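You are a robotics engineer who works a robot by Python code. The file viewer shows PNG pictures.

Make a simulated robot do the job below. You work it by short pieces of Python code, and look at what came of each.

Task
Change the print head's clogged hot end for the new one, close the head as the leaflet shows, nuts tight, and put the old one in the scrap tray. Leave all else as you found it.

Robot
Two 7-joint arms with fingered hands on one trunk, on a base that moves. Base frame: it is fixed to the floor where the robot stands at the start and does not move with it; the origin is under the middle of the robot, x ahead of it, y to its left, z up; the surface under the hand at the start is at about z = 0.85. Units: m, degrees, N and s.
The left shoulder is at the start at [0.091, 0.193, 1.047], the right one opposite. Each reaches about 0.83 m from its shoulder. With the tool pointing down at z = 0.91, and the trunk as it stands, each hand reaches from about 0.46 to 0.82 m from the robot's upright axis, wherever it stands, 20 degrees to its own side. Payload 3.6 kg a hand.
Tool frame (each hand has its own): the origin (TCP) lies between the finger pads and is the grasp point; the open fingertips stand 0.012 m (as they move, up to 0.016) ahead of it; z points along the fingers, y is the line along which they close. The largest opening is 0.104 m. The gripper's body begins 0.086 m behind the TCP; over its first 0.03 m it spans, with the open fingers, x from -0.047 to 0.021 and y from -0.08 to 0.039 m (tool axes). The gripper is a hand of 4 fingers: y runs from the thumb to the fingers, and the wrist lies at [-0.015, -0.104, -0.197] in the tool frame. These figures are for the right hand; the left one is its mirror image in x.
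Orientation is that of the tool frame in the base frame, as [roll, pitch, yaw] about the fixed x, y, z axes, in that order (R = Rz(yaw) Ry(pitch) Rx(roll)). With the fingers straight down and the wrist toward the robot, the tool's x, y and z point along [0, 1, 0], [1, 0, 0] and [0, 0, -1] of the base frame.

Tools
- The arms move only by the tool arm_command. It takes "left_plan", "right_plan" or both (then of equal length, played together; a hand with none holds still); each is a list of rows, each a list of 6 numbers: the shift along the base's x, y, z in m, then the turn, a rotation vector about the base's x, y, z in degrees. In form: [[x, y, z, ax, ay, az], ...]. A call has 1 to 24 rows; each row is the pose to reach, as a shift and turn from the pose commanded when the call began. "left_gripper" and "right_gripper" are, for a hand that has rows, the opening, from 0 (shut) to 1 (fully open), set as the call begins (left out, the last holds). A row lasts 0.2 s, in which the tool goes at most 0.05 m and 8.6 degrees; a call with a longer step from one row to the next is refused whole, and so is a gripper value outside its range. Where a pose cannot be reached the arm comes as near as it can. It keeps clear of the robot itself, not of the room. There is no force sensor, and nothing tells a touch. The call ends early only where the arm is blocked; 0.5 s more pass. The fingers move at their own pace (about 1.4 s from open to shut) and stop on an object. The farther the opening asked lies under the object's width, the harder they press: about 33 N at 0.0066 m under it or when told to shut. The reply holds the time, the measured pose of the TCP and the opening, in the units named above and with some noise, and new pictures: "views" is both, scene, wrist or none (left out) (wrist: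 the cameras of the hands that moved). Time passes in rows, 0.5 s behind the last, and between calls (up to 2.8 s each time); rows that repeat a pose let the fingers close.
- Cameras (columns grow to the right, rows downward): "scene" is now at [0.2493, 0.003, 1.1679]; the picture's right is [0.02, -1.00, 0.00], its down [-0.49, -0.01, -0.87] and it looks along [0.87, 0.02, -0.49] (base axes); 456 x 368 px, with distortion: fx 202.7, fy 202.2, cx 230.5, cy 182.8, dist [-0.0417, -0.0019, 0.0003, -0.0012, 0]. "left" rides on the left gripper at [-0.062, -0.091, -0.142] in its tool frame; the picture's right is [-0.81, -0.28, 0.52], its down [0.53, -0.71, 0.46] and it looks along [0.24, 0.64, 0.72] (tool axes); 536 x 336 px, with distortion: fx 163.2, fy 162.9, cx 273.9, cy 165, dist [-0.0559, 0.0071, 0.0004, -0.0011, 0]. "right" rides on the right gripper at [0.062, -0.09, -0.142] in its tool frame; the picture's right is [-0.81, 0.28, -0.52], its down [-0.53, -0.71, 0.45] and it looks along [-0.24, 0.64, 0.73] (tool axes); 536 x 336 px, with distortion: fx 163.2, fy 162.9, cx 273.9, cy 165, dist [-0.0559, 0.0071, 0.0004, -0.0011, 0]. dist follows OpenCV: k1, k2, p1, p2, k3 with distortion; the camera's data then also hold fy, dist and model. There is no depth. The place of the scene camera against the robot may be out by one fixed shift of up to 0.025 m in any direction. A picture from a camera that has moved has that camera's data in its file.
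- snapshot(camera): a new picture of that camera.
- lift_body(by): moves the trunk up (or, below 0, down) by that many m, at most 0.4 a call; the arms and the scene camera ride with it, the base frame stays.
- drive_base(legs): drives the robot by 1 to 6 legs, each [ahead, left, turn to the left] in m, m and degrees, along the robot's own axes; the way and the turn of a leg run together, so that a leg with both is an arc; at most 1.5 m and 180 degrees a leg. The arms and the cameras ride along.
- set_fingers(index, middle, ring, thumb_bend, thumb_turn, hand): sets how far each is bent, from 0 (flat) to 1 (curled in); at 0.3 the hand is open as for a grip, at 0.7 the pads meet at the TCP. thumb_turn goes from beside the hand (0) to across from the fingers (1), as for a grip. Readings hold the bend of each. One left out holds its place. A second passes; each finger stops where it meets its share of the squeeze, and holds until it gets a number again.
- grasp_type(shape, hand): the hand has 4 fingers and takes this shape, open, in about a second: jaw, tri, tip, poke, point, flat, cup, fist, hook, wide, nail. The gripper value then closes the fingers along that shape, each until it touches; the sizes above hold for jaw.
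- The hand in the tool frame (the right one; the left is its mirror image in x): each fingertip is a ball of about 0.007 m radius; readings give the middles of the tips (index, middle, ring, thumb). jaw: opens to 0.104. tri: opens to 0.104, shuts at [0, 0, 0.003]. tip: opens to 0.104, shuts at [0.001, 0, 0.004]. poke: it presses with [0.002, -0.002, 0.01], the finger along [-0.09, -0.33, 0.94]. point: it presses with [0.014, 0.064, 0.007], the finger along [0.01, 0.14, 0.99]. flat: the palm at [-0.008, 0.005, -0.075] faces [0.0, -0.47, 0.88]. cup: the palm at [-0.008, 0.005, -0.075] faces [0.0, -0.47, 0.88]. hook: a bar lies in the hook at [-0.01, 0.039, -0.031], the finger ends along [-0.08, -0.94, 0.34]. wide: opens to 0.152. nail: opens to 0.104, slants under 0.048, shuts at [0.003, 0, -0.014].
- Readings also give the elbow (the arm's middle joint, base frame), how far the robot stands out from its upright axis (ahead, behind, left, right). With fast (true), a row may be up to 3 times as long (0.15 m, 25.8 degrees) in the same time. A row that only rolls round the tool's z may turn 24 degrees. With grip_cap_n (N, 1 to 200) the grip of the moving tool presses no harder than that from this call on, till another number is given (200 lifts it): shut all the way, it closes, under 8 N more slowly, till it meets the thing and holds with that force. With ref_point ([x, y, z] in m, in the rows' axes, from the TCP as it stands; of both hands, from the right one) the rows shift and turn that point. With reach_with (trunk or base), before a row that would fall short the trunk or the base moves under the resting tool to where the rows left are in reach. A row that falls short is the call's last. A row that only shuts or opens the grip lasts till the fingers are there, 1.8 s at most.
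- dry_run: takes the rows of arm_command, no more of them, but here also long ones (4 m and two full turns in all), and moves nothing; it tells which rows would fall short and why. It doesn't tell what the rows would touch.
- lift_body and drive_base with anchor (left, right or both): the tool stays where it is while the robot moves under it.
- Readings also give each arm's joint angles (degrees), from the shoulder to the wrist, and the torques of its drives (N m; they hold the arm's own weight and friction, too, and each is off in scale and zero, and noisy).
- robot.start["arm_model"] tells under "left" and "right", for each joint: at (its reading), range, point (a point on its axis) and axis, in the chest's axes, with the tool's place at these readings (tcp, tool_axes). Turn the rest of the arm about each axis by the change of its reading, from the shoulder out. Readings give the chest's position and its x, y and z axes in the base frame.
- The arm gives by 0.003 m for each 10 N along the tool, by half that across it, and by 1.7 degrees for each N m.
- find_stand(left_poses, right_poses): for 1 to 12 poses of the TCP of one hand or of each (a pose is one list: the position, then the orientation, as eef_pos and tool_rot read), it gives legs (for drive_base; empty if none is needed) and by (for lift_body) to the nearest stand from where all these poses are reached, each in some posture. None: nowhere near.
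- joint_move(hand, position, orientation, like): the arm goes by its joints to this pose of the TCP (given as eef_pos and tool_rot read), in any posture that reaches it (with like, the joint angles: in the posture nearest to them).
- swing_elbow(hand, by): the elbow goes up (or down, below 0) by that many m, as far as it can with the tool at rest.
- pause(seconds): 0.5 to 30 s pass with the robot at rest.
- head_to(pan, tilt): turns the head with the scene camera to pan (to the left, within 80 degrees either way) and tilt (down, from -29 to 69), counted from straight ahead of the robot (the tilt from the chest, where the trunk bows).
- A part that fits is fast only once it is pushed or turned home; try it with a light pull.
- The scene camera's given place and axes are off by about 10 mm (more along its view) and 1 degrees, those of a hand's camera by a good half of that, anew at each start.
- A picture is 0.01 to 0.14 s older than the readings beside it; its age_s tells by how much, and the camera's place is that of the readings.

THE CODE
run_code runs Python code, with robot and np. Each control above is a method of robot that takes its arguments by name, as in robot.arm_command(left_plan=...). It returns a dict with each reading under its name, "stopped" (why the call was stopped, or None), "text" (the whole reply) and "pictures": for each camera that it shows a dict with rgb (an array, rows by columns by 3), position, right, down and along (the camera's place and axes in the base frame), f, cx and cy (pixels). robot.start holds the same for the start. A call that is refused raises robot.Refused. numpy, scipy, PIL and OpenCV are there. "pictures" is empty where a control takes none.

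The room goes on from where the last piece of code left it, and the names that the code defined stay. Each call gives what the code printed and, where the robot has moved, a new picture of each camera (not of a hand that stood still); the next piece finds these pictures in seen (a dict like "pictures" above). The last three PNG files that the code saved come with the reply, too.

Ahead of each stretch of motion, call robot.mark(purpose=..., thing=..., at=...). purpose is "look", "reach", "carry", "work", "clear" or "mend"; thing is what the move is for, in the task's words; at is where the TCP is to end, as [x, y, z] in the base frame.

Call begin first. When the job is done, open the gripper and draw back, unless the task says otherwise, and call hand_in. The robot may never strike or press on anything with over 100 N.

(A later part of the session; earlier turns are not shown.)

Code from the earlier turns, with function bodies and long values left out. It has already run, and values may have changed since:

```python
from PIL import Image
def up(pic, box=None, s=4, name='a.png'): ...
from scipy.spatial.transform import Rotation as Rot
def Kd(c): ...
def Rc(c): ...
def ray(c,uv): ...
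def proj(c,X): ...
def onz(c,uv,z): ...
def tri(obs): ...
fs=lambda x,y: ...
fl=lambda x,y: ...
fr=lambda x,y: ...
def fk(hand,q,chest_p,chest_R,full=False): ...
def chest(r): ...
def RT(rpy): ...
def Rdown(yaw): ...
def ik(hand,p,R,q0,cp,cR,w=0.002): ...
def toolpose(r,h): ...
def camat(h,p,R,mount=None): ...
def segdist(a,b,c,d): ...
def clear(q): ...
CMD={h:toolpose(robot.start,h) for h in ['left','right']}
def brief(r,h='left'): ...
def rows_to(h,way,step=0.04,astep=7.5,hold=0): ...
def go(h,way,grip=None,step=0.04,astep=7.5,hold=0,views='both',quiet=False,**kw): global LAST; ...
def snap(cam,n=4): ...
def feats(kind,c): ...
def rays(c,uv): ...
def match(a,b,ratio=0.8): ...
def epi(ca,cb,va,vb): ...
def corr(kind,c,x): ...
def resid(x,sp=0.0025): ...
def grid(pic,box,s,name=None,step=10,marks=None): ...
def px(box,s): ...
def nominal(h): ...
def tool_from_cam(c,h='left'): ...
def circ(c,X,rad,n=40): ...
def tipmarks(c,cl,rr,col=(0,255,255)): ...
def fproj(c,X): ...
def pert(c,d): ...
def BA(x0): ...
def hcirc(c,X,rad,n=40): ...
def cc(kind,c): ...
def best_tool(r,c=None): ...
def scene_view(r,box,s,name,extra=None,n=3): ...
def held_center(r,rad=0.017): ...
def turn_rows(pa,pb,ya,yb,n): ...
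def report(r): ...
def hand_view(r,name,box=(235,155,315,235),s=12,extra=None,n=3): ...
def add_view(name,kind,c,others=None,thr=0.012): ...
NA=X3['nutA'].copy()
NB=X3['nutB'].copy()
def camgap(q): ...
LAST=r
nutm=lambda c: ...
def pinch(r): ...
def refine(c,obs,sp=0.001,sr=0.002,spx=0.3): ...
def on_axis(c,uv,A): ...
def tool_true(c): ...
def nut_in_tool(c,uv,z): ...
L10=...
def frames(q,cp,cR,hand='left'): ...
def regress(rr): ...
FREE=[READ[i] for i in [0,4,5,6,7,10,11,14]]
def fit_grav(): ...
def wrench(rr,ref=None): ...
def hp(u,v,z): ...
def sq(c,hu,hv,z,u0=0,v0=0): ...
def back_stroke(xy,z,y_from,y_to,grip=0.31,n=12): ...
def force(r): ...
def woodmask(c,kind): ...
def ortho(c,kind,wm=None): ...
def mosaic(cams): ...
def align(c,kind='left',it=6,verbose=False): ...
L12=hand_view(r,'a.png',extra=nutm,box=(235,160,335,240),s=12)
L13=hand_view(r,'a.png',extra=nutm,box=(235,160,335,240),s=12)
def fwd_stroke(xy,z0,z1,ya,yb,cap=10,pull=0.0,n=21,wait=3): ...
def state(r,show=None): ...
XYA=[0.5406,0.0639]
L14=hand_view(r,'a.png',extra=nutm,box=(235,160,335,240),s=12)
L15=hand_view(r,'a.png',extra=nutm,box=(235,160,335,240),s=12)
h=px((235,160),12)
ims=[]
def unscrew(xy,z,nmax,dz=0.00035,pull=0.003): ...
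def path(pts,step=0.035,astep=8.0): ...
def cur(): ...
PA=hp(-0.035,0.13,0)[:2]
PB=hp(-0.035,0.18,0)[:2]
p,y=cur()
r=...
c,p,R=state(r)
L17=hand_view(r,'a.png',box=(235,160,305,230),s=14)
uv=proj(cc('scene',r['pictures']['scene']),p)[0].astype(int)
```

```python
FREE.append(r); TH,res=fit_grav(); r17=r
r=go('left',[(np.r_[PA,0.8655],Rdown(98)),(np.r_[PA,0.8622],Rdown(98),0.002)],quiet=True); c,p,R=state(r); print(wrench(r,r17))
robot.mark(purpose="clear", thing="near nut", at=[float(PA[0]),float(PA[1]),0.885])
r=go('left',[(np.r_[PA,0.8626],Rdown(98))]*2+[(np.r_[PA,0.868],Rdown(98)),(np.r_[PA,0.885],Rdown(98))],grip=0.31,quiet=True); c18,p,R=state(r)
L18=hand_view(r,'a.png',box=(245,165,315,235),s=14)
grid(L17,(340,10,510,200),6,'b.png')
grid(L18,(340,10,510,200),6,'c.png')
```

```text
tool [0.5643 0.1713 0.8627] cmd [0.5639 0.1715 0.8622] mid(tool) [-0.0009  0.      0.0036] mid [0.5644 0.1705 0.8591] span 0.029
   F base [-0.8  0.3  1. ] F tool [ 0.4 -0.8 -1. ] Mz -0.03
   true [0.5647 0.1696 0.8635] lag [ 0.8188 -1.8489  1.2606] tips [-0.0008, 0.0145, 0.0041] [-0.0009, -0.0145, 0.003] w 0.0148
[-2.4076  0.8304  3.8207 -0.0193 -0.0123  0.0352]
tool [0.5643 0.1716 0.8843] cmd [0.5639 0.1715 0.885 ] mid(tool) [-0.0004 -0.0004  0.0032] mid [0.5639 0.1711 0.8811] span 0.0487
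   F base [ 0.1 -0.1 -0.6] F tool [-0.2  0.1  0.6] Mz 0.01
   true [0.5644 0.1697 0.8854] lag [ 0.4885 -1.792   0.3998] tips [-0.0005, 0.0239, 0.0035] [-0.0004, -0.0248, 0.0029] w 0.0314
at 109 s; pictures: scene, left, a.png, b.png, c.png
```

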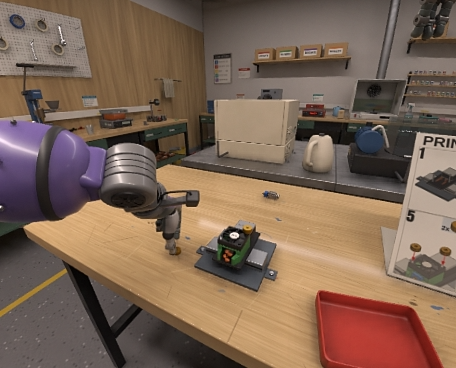

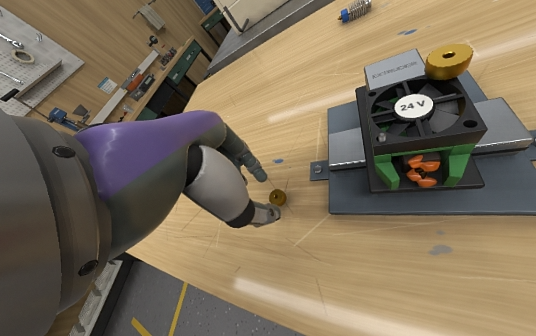

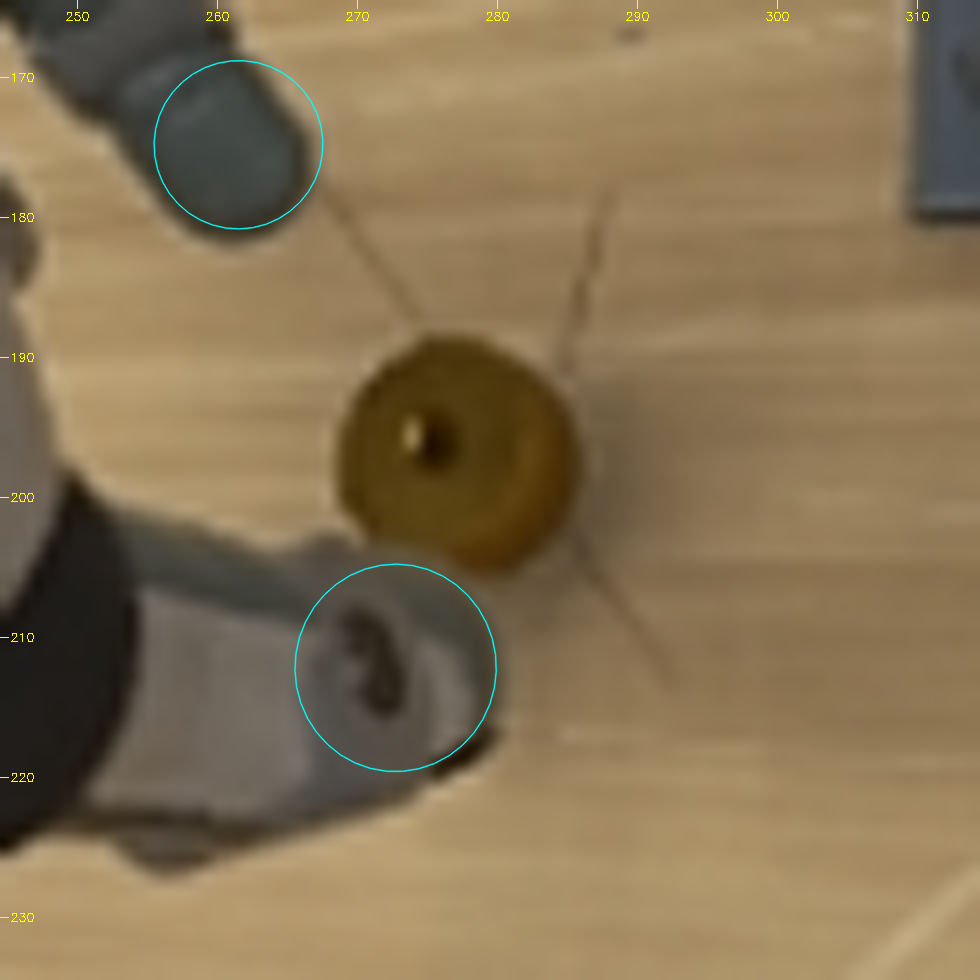

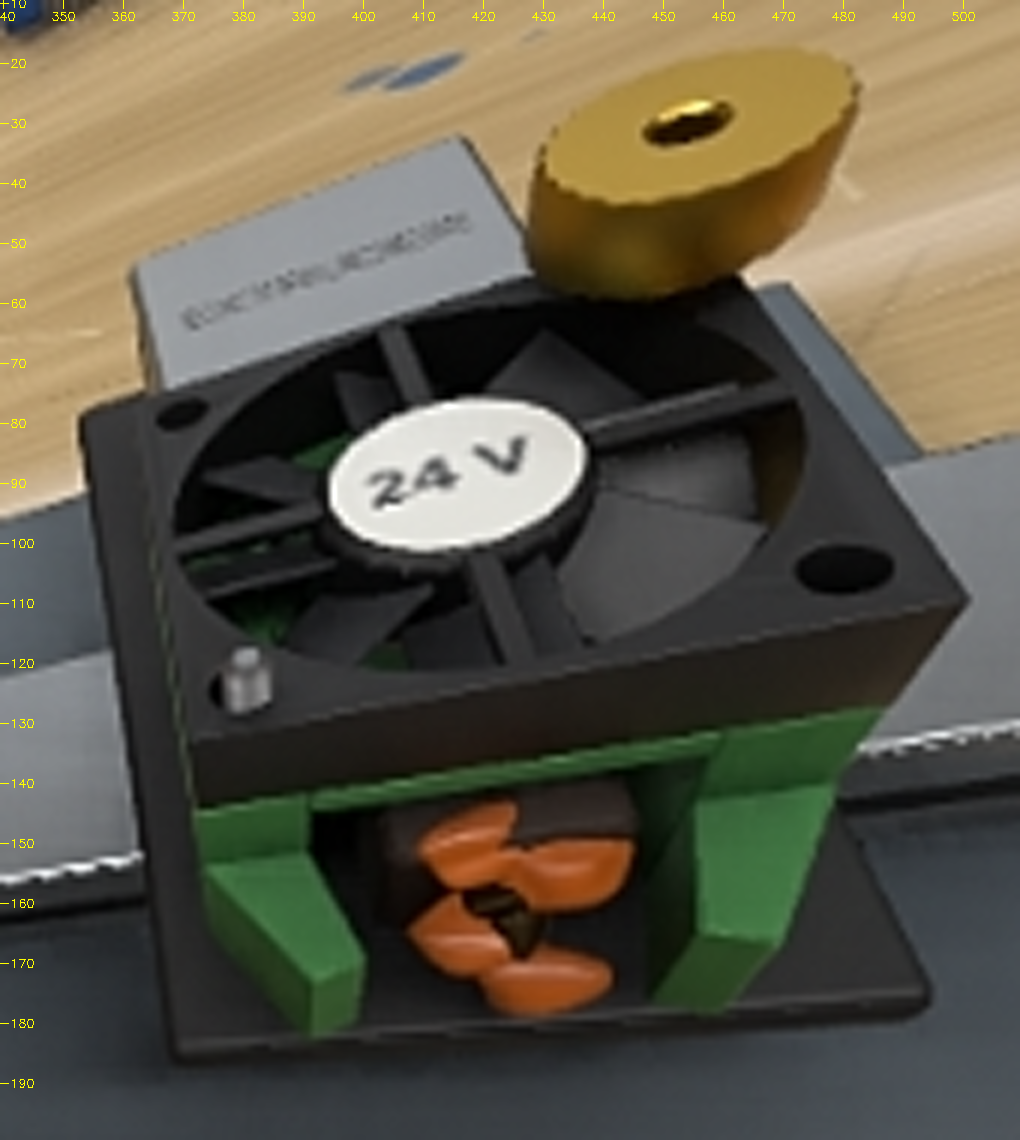

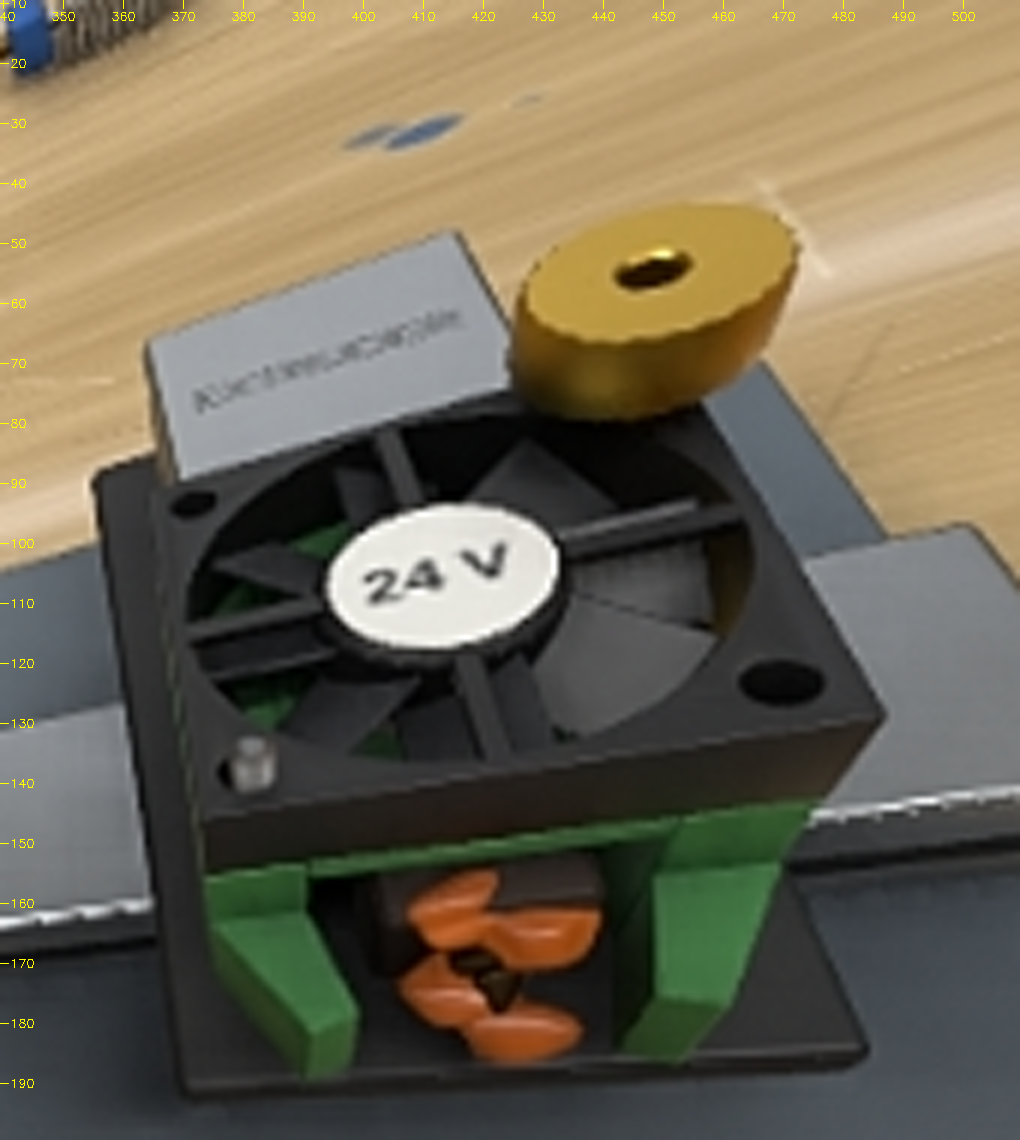

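```python
FREE.append(r); TH,res=fit_grav()
c17=align(cc('left',L17),verbose=True); c18=align(cc('left',L18),verbose=True)
hb=px((340,10),6)
print('nut A on bench',onz(c18,px((245,165),14)(428,437),0.8628))
NB=np.array([0.5636,0.0117,0.934]); XYB=[0.5640,0.0125]
robot.mark(purpose="reach", thing="far nut", at=[0.5636,0.0117,0.934])
p,y=cur()
r=go('left',path([(p,y),([0.564,0.165,0.925],96),([0.564,0.12,0.958],93),([0.564,0.04,0.962],88),(np.r_[XYB,0.953],85),(np.r_[XYB,0.941],85),(np.r_[XYB,0.9338],85)]),grip=0.31,astep=8.6,quiet=True)
c,p,R=state(r); print(R.T@(NB-p))
L19=hand_view(r,'a.png',extra=nutm,box=(225,160,305,240),s=12)
```

```text
align [-0.06 -1.01  2.1  -1.32  2.78  0.02] sd [0.04 0.11 0.06 0.16 0.16 0.25] ncc 0.86 106740
align [ 0.36 -1.75  1.43 -0.55  1.86 -0.96] sd [0.04 0.1  0.06 0.16 0.15 0.22] ncc 0.87 112973
nut A on bench [0.5663 0.1697 0.8628]
tool [0.5641 0.0125 0.9341] cmd [0.564  0.0125 0.9338] mid(tool) [-0.0004 -0.0004  0.0032] mid [0.5636 0.0121 0.9309] span 0.0487
   F base [ 0.6 -0.4  0.2] F tool [-0.4  0.6 -0.2] Mz -0.06
   true [0.5635 0.0115 0.9341] lag [-0.505  -1.0199  0.2623] tips [-0.0005, 0.0239, 0.0035] [-0.0004, -0.0248, 0.0029] w 0.0317
[0.0002 0.0001 0.0001]
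at 111 s; pictures: scene, left, a.png
```

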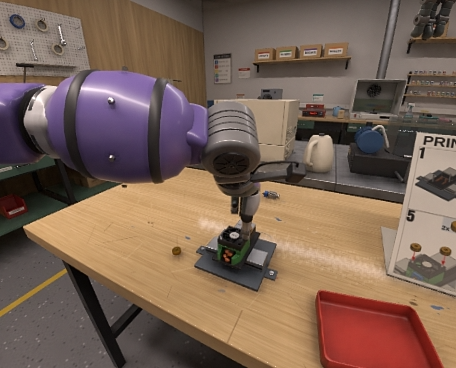

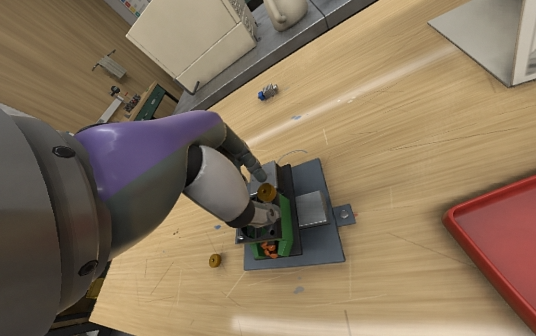

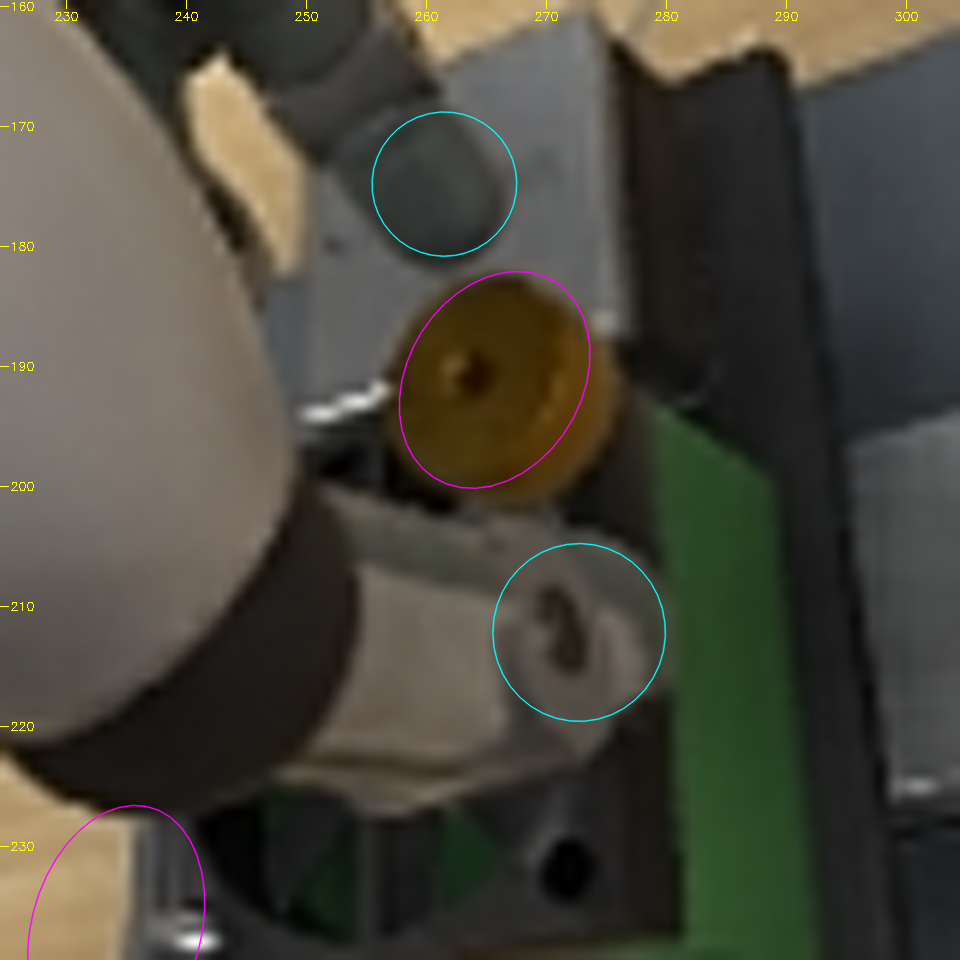

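```python
robot.mark(purpose="work", thing="far nut", at=[0.5636,0.0117,0.935])
p0=np.r_[XYB,0.9338]; p1=np.r_[0.5638,0.0123,0.9350]
way=[(p0,Rdown(85))]*5+turn_rows(p0,p1,85,130,7)+turn_rows(p1,p1+[0,0,0.0003],130,180,6)
r=go('left',way,grip=0.0,astep=8.6,grip_cap_n=18,quiet=True); c,p,R=state(r); print(R.T@(NB-p), r['left_joint angles'])
L20=hand_view(r,'a.png',extra=nutm,box=(235,150,325,230),s=12)
uv=proj(cc('scene',r['pictures']['scene']),p)[0].astype(int)
S=scene_view(r,(uv[0]-35,uv[1]-20,uv[0]+20,uv[1]+25),20,'b.png',extra=nutm)
```

```text
tool [0.5651 0.0122 0.9341] cmd [0.5638 0.0123 0.9353] mid(tool) [-0.0009 -0.0013  0.0036] mid [0.566  0.0109 0.9305] span 0.0286
   F base [-1.9  0.8 -3.7] F tool [1.9 0.8 3.7] Mz -0.1
   true [0.5641 0.012  0.9346] lag [ 0.3419 -0.298  -0.7173] tips [-0.0013, 0.013, 0.0045] [-0.0005, -0.0155, 0.0027] w 0.0136
[ 0.0005 -0.0003  0.0006] [143.0, -3.6, -107.4, 60.9, 96.0, -115.4, 147.0]
at 116 s; pictures: scene, left, a.png, b.png
```

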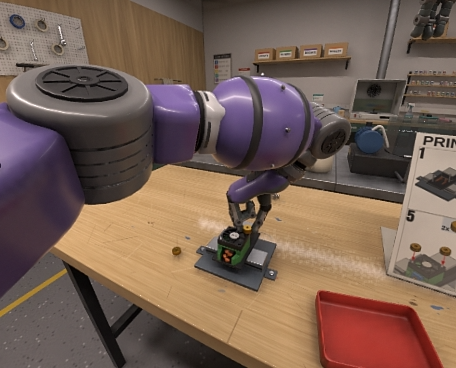

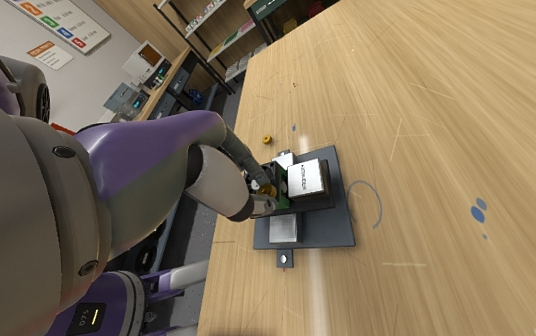

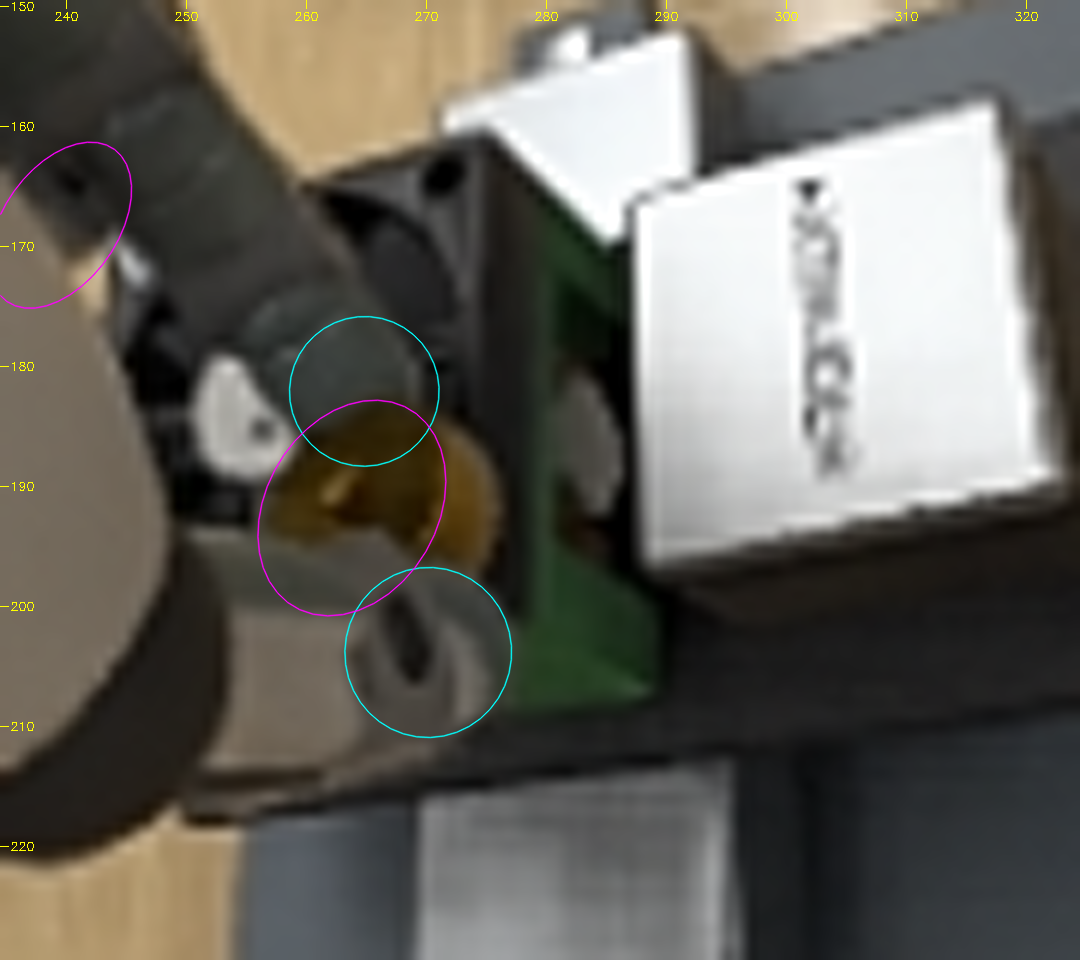

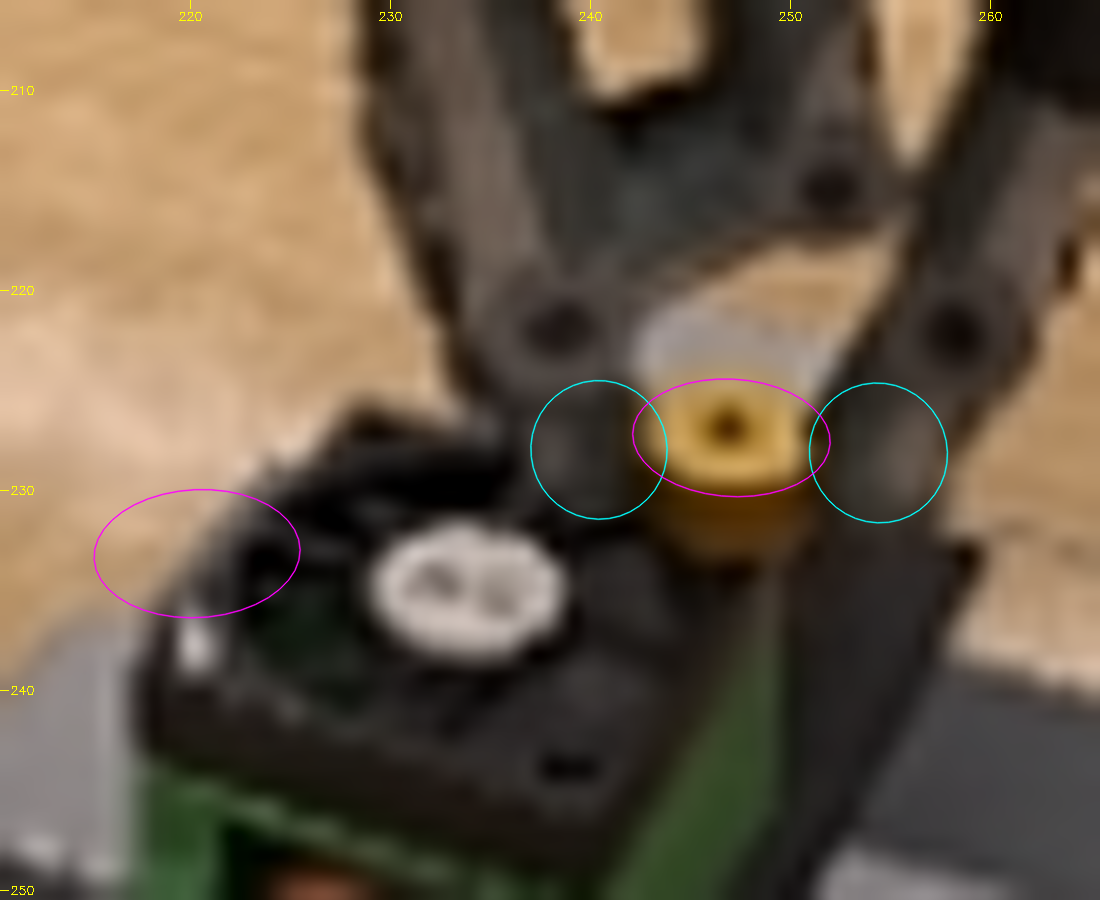

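```python
def spin_off(xy,z,n,dz=0.00038):
    for k in range(n):
        r=back_stroke(xy,z,180,0)
        if k==0: c,p,R=state(r); print('   nut in tool at start',R.T@(np.r_[NB[:2],z]-p),camgap(r['left_joint angles']))
        r=fwd_stroke(xy,z,z+dz,0,180); z+=dz; c,p,R=state(r)
        T=np.array(r['left_fingertips']); w=wrench(r)
        if abs(T[3,0])>0.004 or abs(T[0,0])>0.004 or np.linalg.norm(T[0]-T[3])<0.025 or np.linalg.norm(w[:2])>6: print('check'); break
    return r,z
XYB=[0.5640,0.0123]
r,zB=spin_off(XYB,0.9355,3)
L21=hand_view(r,'a.png',extra=nutm,box=(235,150,325,230),s=12)
S=scene_view(r,(uv[0]-35,uv[1]-20,uv[0]+20,uv[1]+25),20,'b.png',extra=nutm)
```

```text
tool [0.5638 0.012  0.9356] cmd [0.564  0.0123 0.9355] mid(tool) [-0.0003 -0.0012  0.0036] mid [0.5635 0.0132 0.932 ] span 0.0485
   F base [-0.1 -0.4 -1. ] F tool [-0.1  0.4  1. ] Mz 0.06
   true [0.563  0.0119 0.9357] lag [-1.0274 -0.4176  0.2494] tips [0.0, 0.023, 0.0041] [-0.0005, -0.0255, 0.0031] w 0.0312
   nut in tool at start [0.0006 0.0002 0.0002] 0.0794702090417135
tool [0.5649 0.0118 0.9358] cmd [0.564  0.0123 0.9359] mid(tool) [-0.0006 -0.0004  0.003 ] mid [0.5655 0.0114 0.9327] span 0.0293
   F base [-1.6  0.8 -2.5] F tool [1.6 0.8 2.5] Mz -0.08
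   true [0.5643 0.0114 0.936 ] lag [ 0.3455 -0.8538  0.0807] tips [0.0, 0.0142, 0.0043] [-0.0013, -0.015, 0.0018] w 0.0145
tool [0.5641 0.0127 0.9357] cmd [0.564  0.0123 0.9363] mid(tool) [-0.0003 -0.0016  0.0034] mid [0.5644 0.0112 0.9323] span 0.0289
   F base [-0.6  2.3 -0.7] F tool [0.5 2.3 0.7] Mz -0.01
   true [0.5641 0.0124 0.9361] lag [ 0.0545  0.1123 -0.1832] tips [-0.0003, 0.0129, 0.0042] [-0.0002, -0.016, 0.0027] w 0.0159
tool [0.5649 0.013  0.9367] cmd [0.564  0.0123 0.9366] mid(tool) [-0.     -0.0013  0.0026] mid [0.565  0.0118 0.9341] span 0.0287
   F base [-1.   2.  -1.5] F tool [1.  2.  1.5] Mz -0.08
   true [0.5639 0.0126 0.9366] lag [-0.1283  0.261  -0.0625] tips [0.0002, 0.013, 0.0041] [-0.0003, -0.0155, 0.0011] w 0.0142
at 146 s; pictures: scene, a.png, b.png
```

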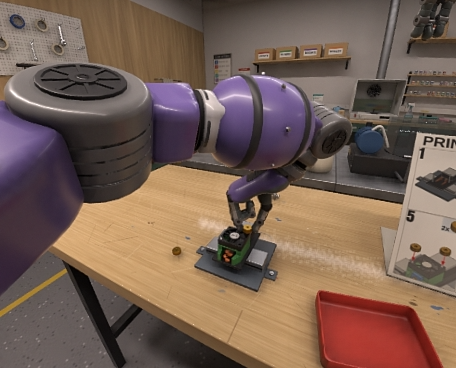

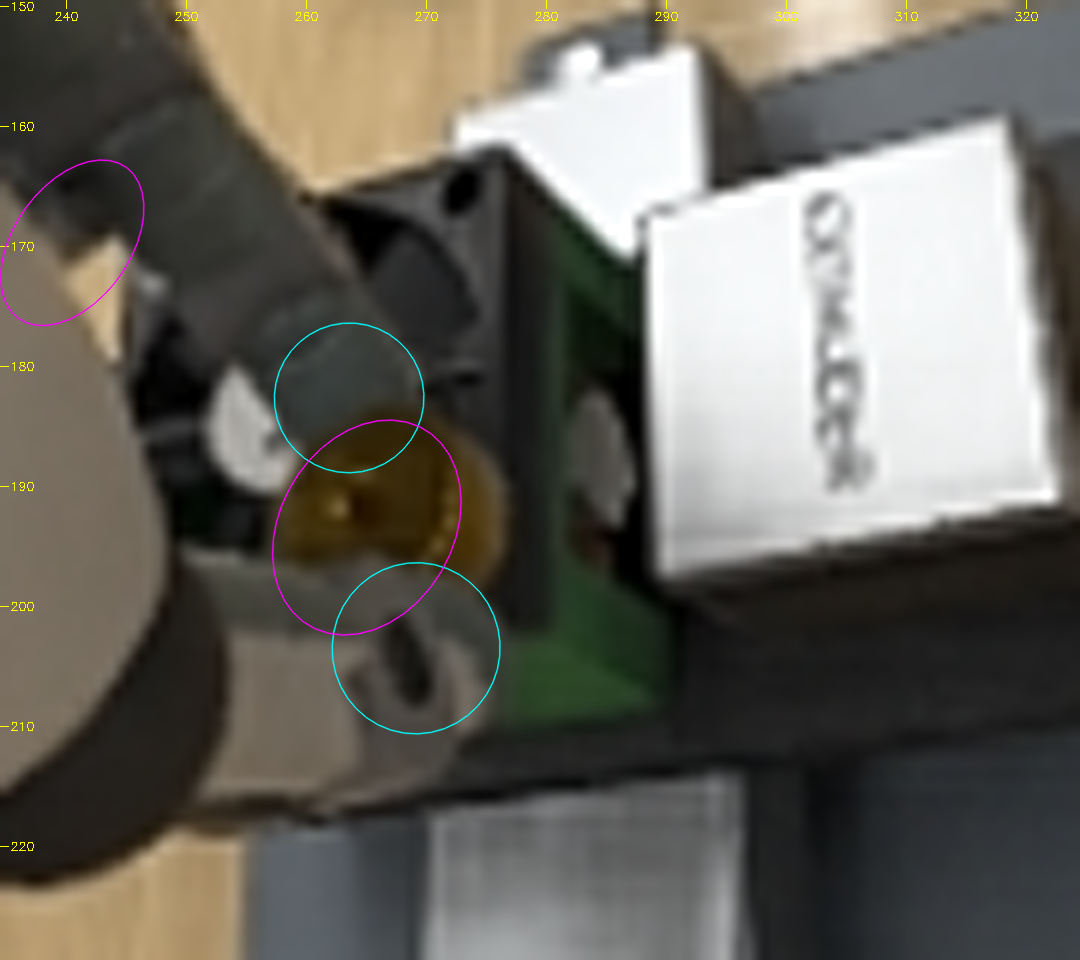

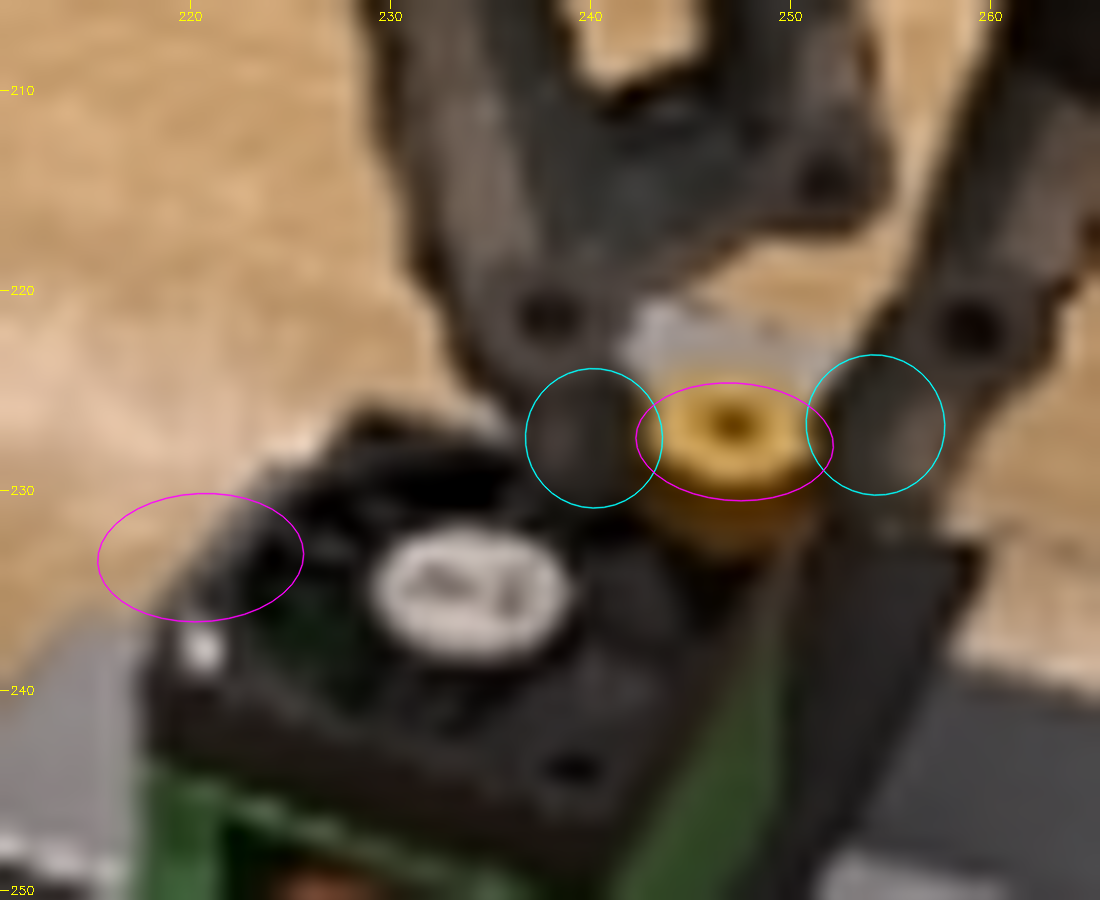

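```python
r,zB=spin_off(XYB,zB-0.0002,2)
r,zB=unscrew(XYB,zB,5)
L22=hand_view(r,'a.png',extra=nutm,box=(235,150,325,230),s=12)
S=scene_view(r,(uv[0]-35,uv[1]-20,uv[0]+20,uv[1]+25),20,'b.png',extra=nutm)
```

```text
tool [0.5655 0.0118 0.9358] cmd [0.564  0.0123 0.9364] mid(tool) [ 0.0002 -0.0003  0.003 ] mid [0.5658 0.0121 0.9328] span 0.0472
   F base [-0.3  0.5 -0.1] F tool [-0.3 -0.5  0.1] Mz -0.02
   true [0.5637 0.0112 0.9371] lag [-0.3344 -1.088   0.6273] tips [-0.0007, 0.0233, 0.0032] [0.0012, -0.0239, 0.0028] w 0.0344
   nut in tool at start [-0.0001 -0.0005  0.0006] 0.07974745250608495
tool [0.5639 0.0132 0.9375] cmd [0.564  0.0123 0.9368] mid(tool) [-0.0013 -0.0017  0.003 ] mid [0.5652 0.0115 0.9345] span 0.0303
   F base [-3.2  1.2  0.8] F tool [ 3.2  1.2 -0.8] Mz -0.14
   true [0.5642 0.0128 0.9367] lag [ 0.1685  0.5479 -0.126 ] tips [-0.0005, 0.0134, 0.0037] [-0.002, -0.0168, 0.0024] w 0.0124
tool [0.5647 0.0116 0.9365] cmd [0.564  0.0123 0.9372] mid(tool) [-0.0007 -0.0003  0.0032] mid [0.5654 0.0113 0.9332] span 0.0293
   F base [-1.1 -0.4  0.9] F tool [ 1.1 -0.4 -0.9] Mz -0.08
   true [0.5641 0.0115 0.9371] lag [ 0.1197 -0.7733 -0.0704] tips [-0.0001, 0.0143, 0.0036] [-0.0013, -0.015, 0.0029] w 0.015
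tool [0.5653 0.0113 0.9393] cmd [0.564  0.0123 0.9406] mid(tool) [-0.0003 -0.0008  0.0035] mid [0.5656 0.0105 0.9358] span 0.0302
   F base [-1.7 -0.  -5. ] F tool [ 1.7 -0.   5. ] Mz 0.01
   true [0.5646 0.0116 0.9391] lag [ 0.5856 -0.6602 -1.4178] tips [-0.0009, 0.0143, 0.0042] [0.0004, -0.0158, 0.0028] w 0.0161
stroke 1 z 0.9376 lag -1.4 Fz -5.0
tool [0.5643 0.0129 0.9387] cmd [0.564  0.0123 0.9409] mid(tool) [ 0.0008 -0.0006  0.0033] mid [0.5635 0.0123 0.9354] span 0.029
   F base [-0.2  2.8 -5.7] F tool [0.1 2.8 5.7] Mz -0.09
   true [0.5645 0.0119 0.939 ] lag [ 0.4759 -0.3942 -1.8984] tips [0.0004, 0.0139, 0.0038] [0.0011, -0.0151, 0.0028] w 0.0142
stroke 2 z 0.9379 lag -1.9 Fz -5.7
tool [0.5656 0.0122 0.9412] cmd [0.564  0.0123 0.9413] mid(tool) [-0.0022 -0.0012  0.0037] mid [0.5678 0.011  0.9375] span 0.029
   F base [ 0.2 -0.4 -0. ] F tool [-0.2 -0.4  0. ] Mz 0.05
   true [0.5651 0.0121 0.9407] lag [ 1.1086 -0.2143 -0.5872] tips [-0.001, 0.0132, 0.0044] [-0.0033, -0.0157, 0.0029] w 0.0139
stroke 3 z 0.9383 lag -0.6 Fz -0.0
at 196 s; pictures: scene, left, a.png, b.png
```

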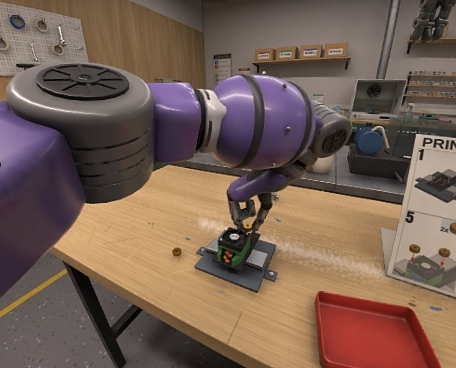

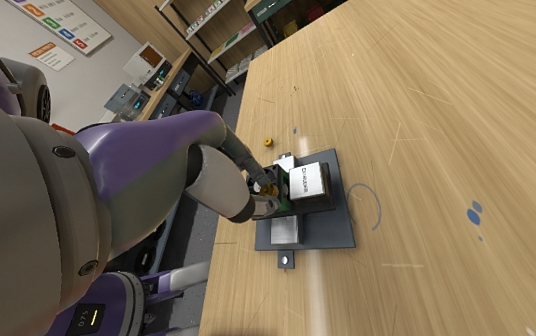

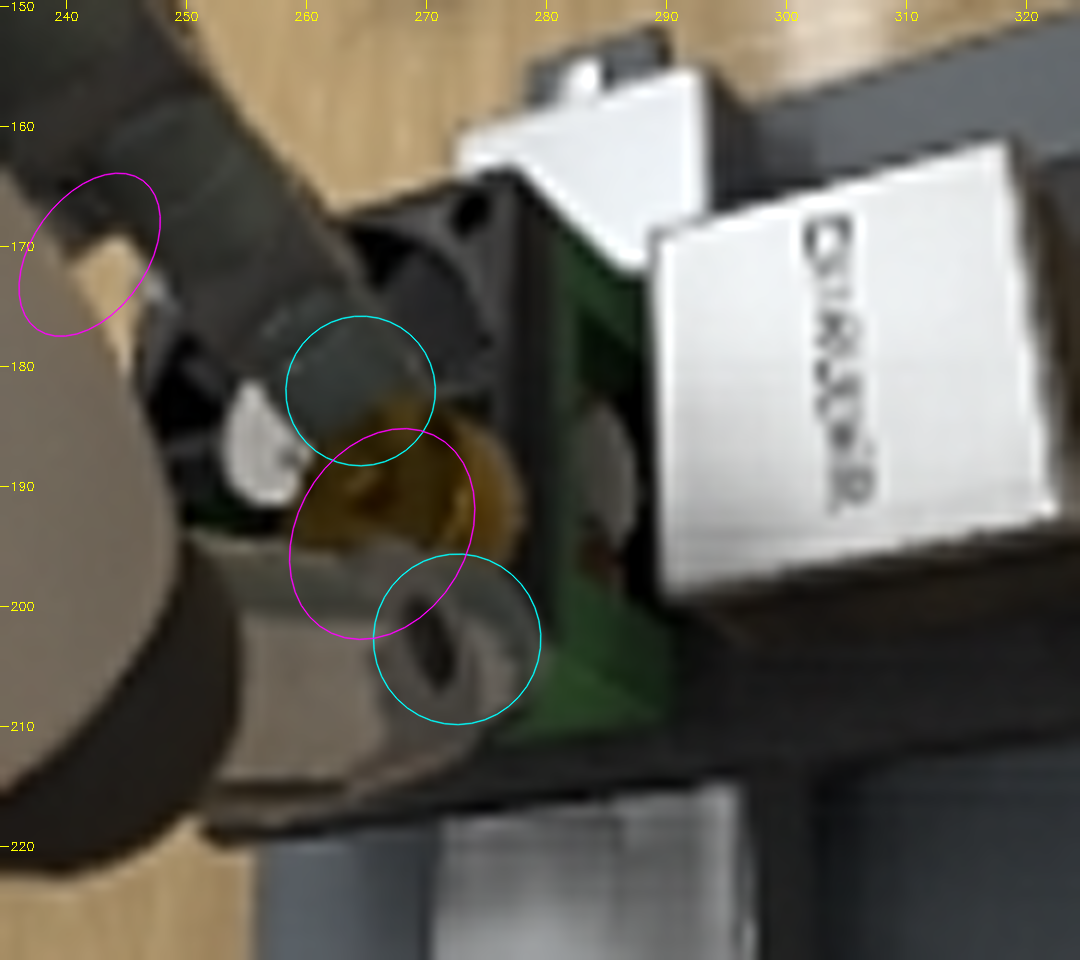

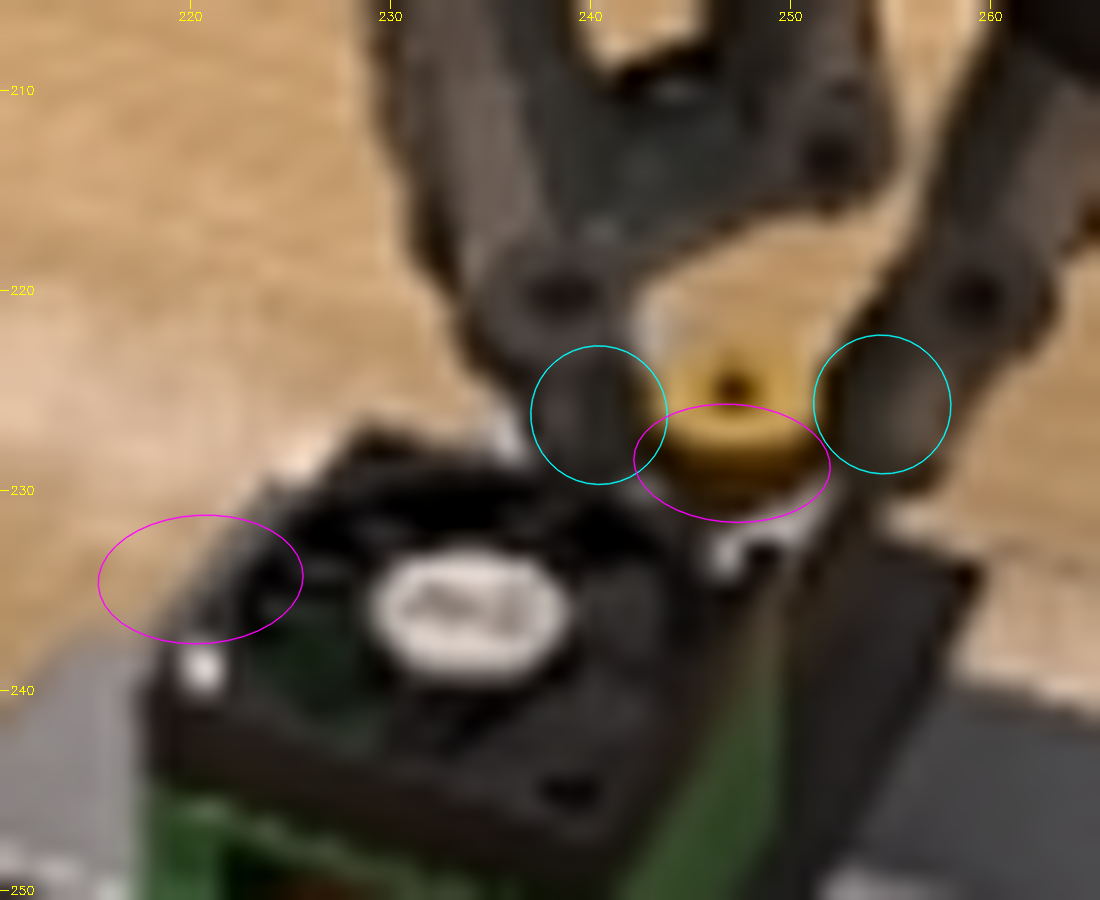

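```python
robot.mark(purpose="carry", thing="far nut", at=[float(PB[0]),float(PB[1]),0.863])
p,y=cur()
r=go('left',path([(p,y),(p+[0,0,0.008],y),(p+[0.001,0.015,0.018],y-10),([0.572,0.15,0.95],125),(np.r_[PB,0.90],100),(np.r_[PB,0.872],98),(np.r_[PB,0.866],98),(np.r_[PB,0.8635],98),(np.r_[PB,0.8622],98)]),astep=8.6,quiet=True)
c,p,R=state(r)
L23=hand_view(r,'a.png',box=(235,160,305,230),s=14)
```

```text
tool [0.5817 0.2182 0.8623] cmd [0.5812 0.2184 0.8622] mid(tool) [-0.0003 -0.0013  0.0033] mid [0.5805 0.2178 0.8591] span 0.029
   F base [-1.   0.5  1.7] F tool [ 0.6 -1.  -1.7] Mz -0.05
   true [0.5816 0.2166 0.864 ] lag [ 0.3446 -1.7926  1.8414] tips [-0.0003, 0.0132, 0.0035] [-0.0002, -0.0158, 0.003] w 0.0119
at 200 s; pictures: scene, left, a.png
```

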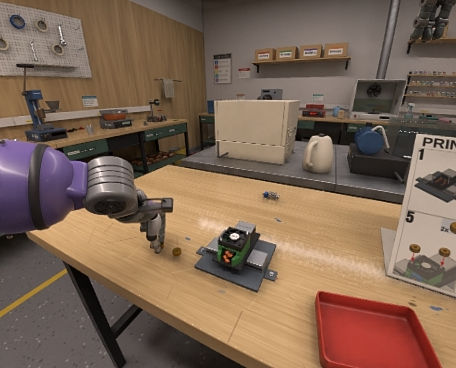

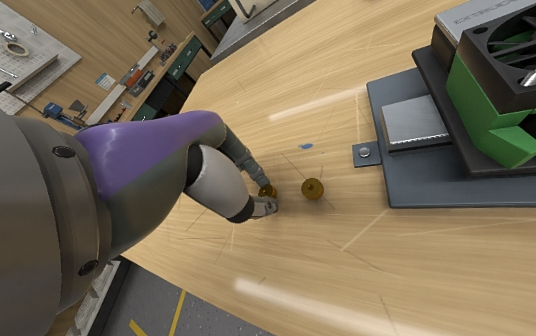

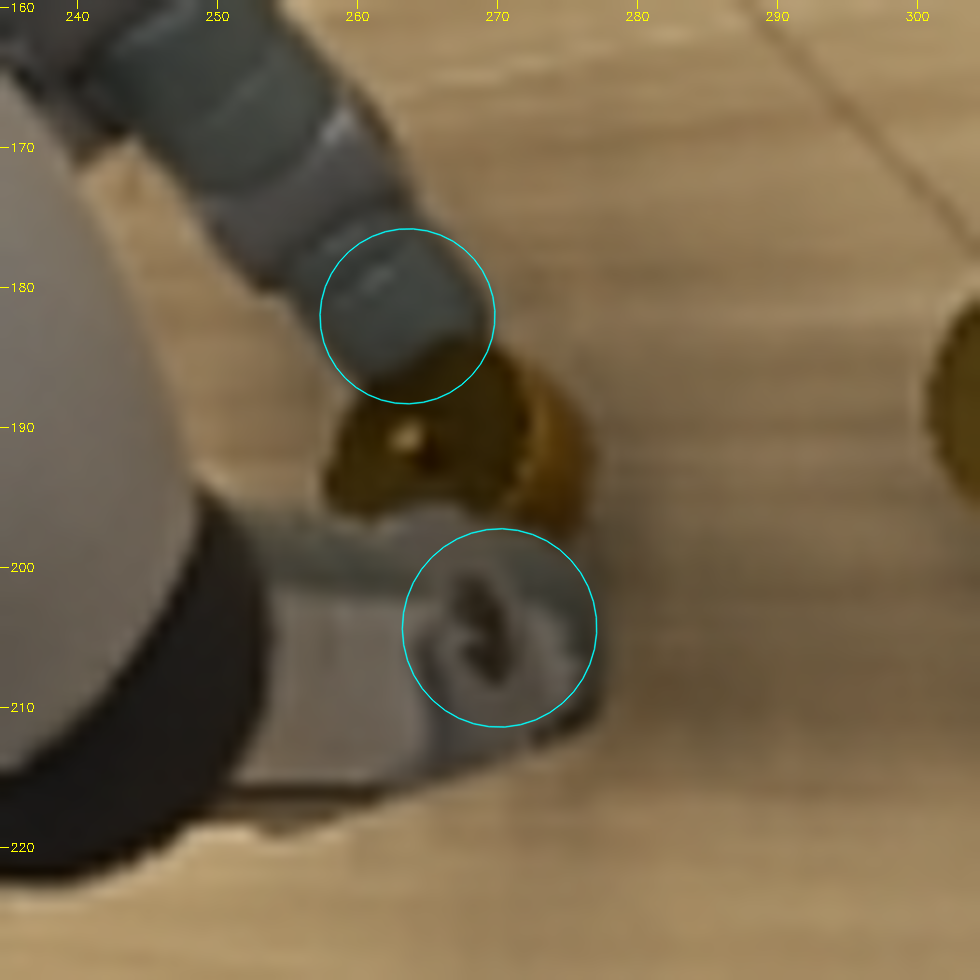

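```python
robot.mark(purpose="clear", thing="far nut", at=[0.578,0.20,0.905])
r=go('left',[(np.r_[PB,0.8626],Rdown(98))]*2+[(np.r_[PB,0.868],Rdown(98)),(np.r_[PB,0.885],Rdown(98)),([0.578,0.205,0.905],Rdown(95))],grip=0.31,quiet=True); c24,p,R=state(r); FREE.append(r)
L24,_=snap('left',4); c24=align(cc('left',L24),verbose=True)
up(L24,(250,20,536,230),4,'a.png')
print(robot.find_stand(left_poses=[[0.868,-0.047,0.868,180,0,100]])['text'])
p0,_=CMD['left']
print(robot.dry_run(left_plan=[[float(x) for x in np.r_[np.array([0.868,-0.047,0.868])-p0,0,0,5]]])['text'])
```

```text
tool [0.5782 0.206  0.9052] cmd [0.578 0.205 0.905] mid(tool) [0.     0.0002 0.0039] mid [0.5784 0.2059 0.9014] span 0.0485
   F base [ 0.4 -0.1 -0.8] F tool [-0.2  0.4  0.8] Mz 0.05
   true [0.5782 0.2041 0.9055] lag [ 0.1609 -0.9087  0.5189] tips [0.0002, 0.0244, 0.0043] [-0.0002, -0.0241, 0.0034] w 0.0313
align [ 0.07 -1.88  0.44  0.89  0.24  0.77] sd [0.04 0.08 0.06 0.15 0.16 0.19] ncc 0.89 122671
legs: [[0.225, -0.075, 0.0]]
by: 0.0
left hand would fall short: row 1 (row 1: the arm is stretched; short by 0.126 m and 1.0 degrees; no clear posture reaches the last pose from here; it does with the base 0.2 m ahead and 0.0 to the left; with reach_with the robot looks for a place from which the rows are in reach)
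left fingertips at the last pose, as now bent (base frame): [[0.893, -0.043, 0.864], [0.864, -0.039, 0.915], [0.858, -0.023, 0.924], [0.846, -0.051, 0.865]]
at 202 s; pictures: scene, left, a.png
```

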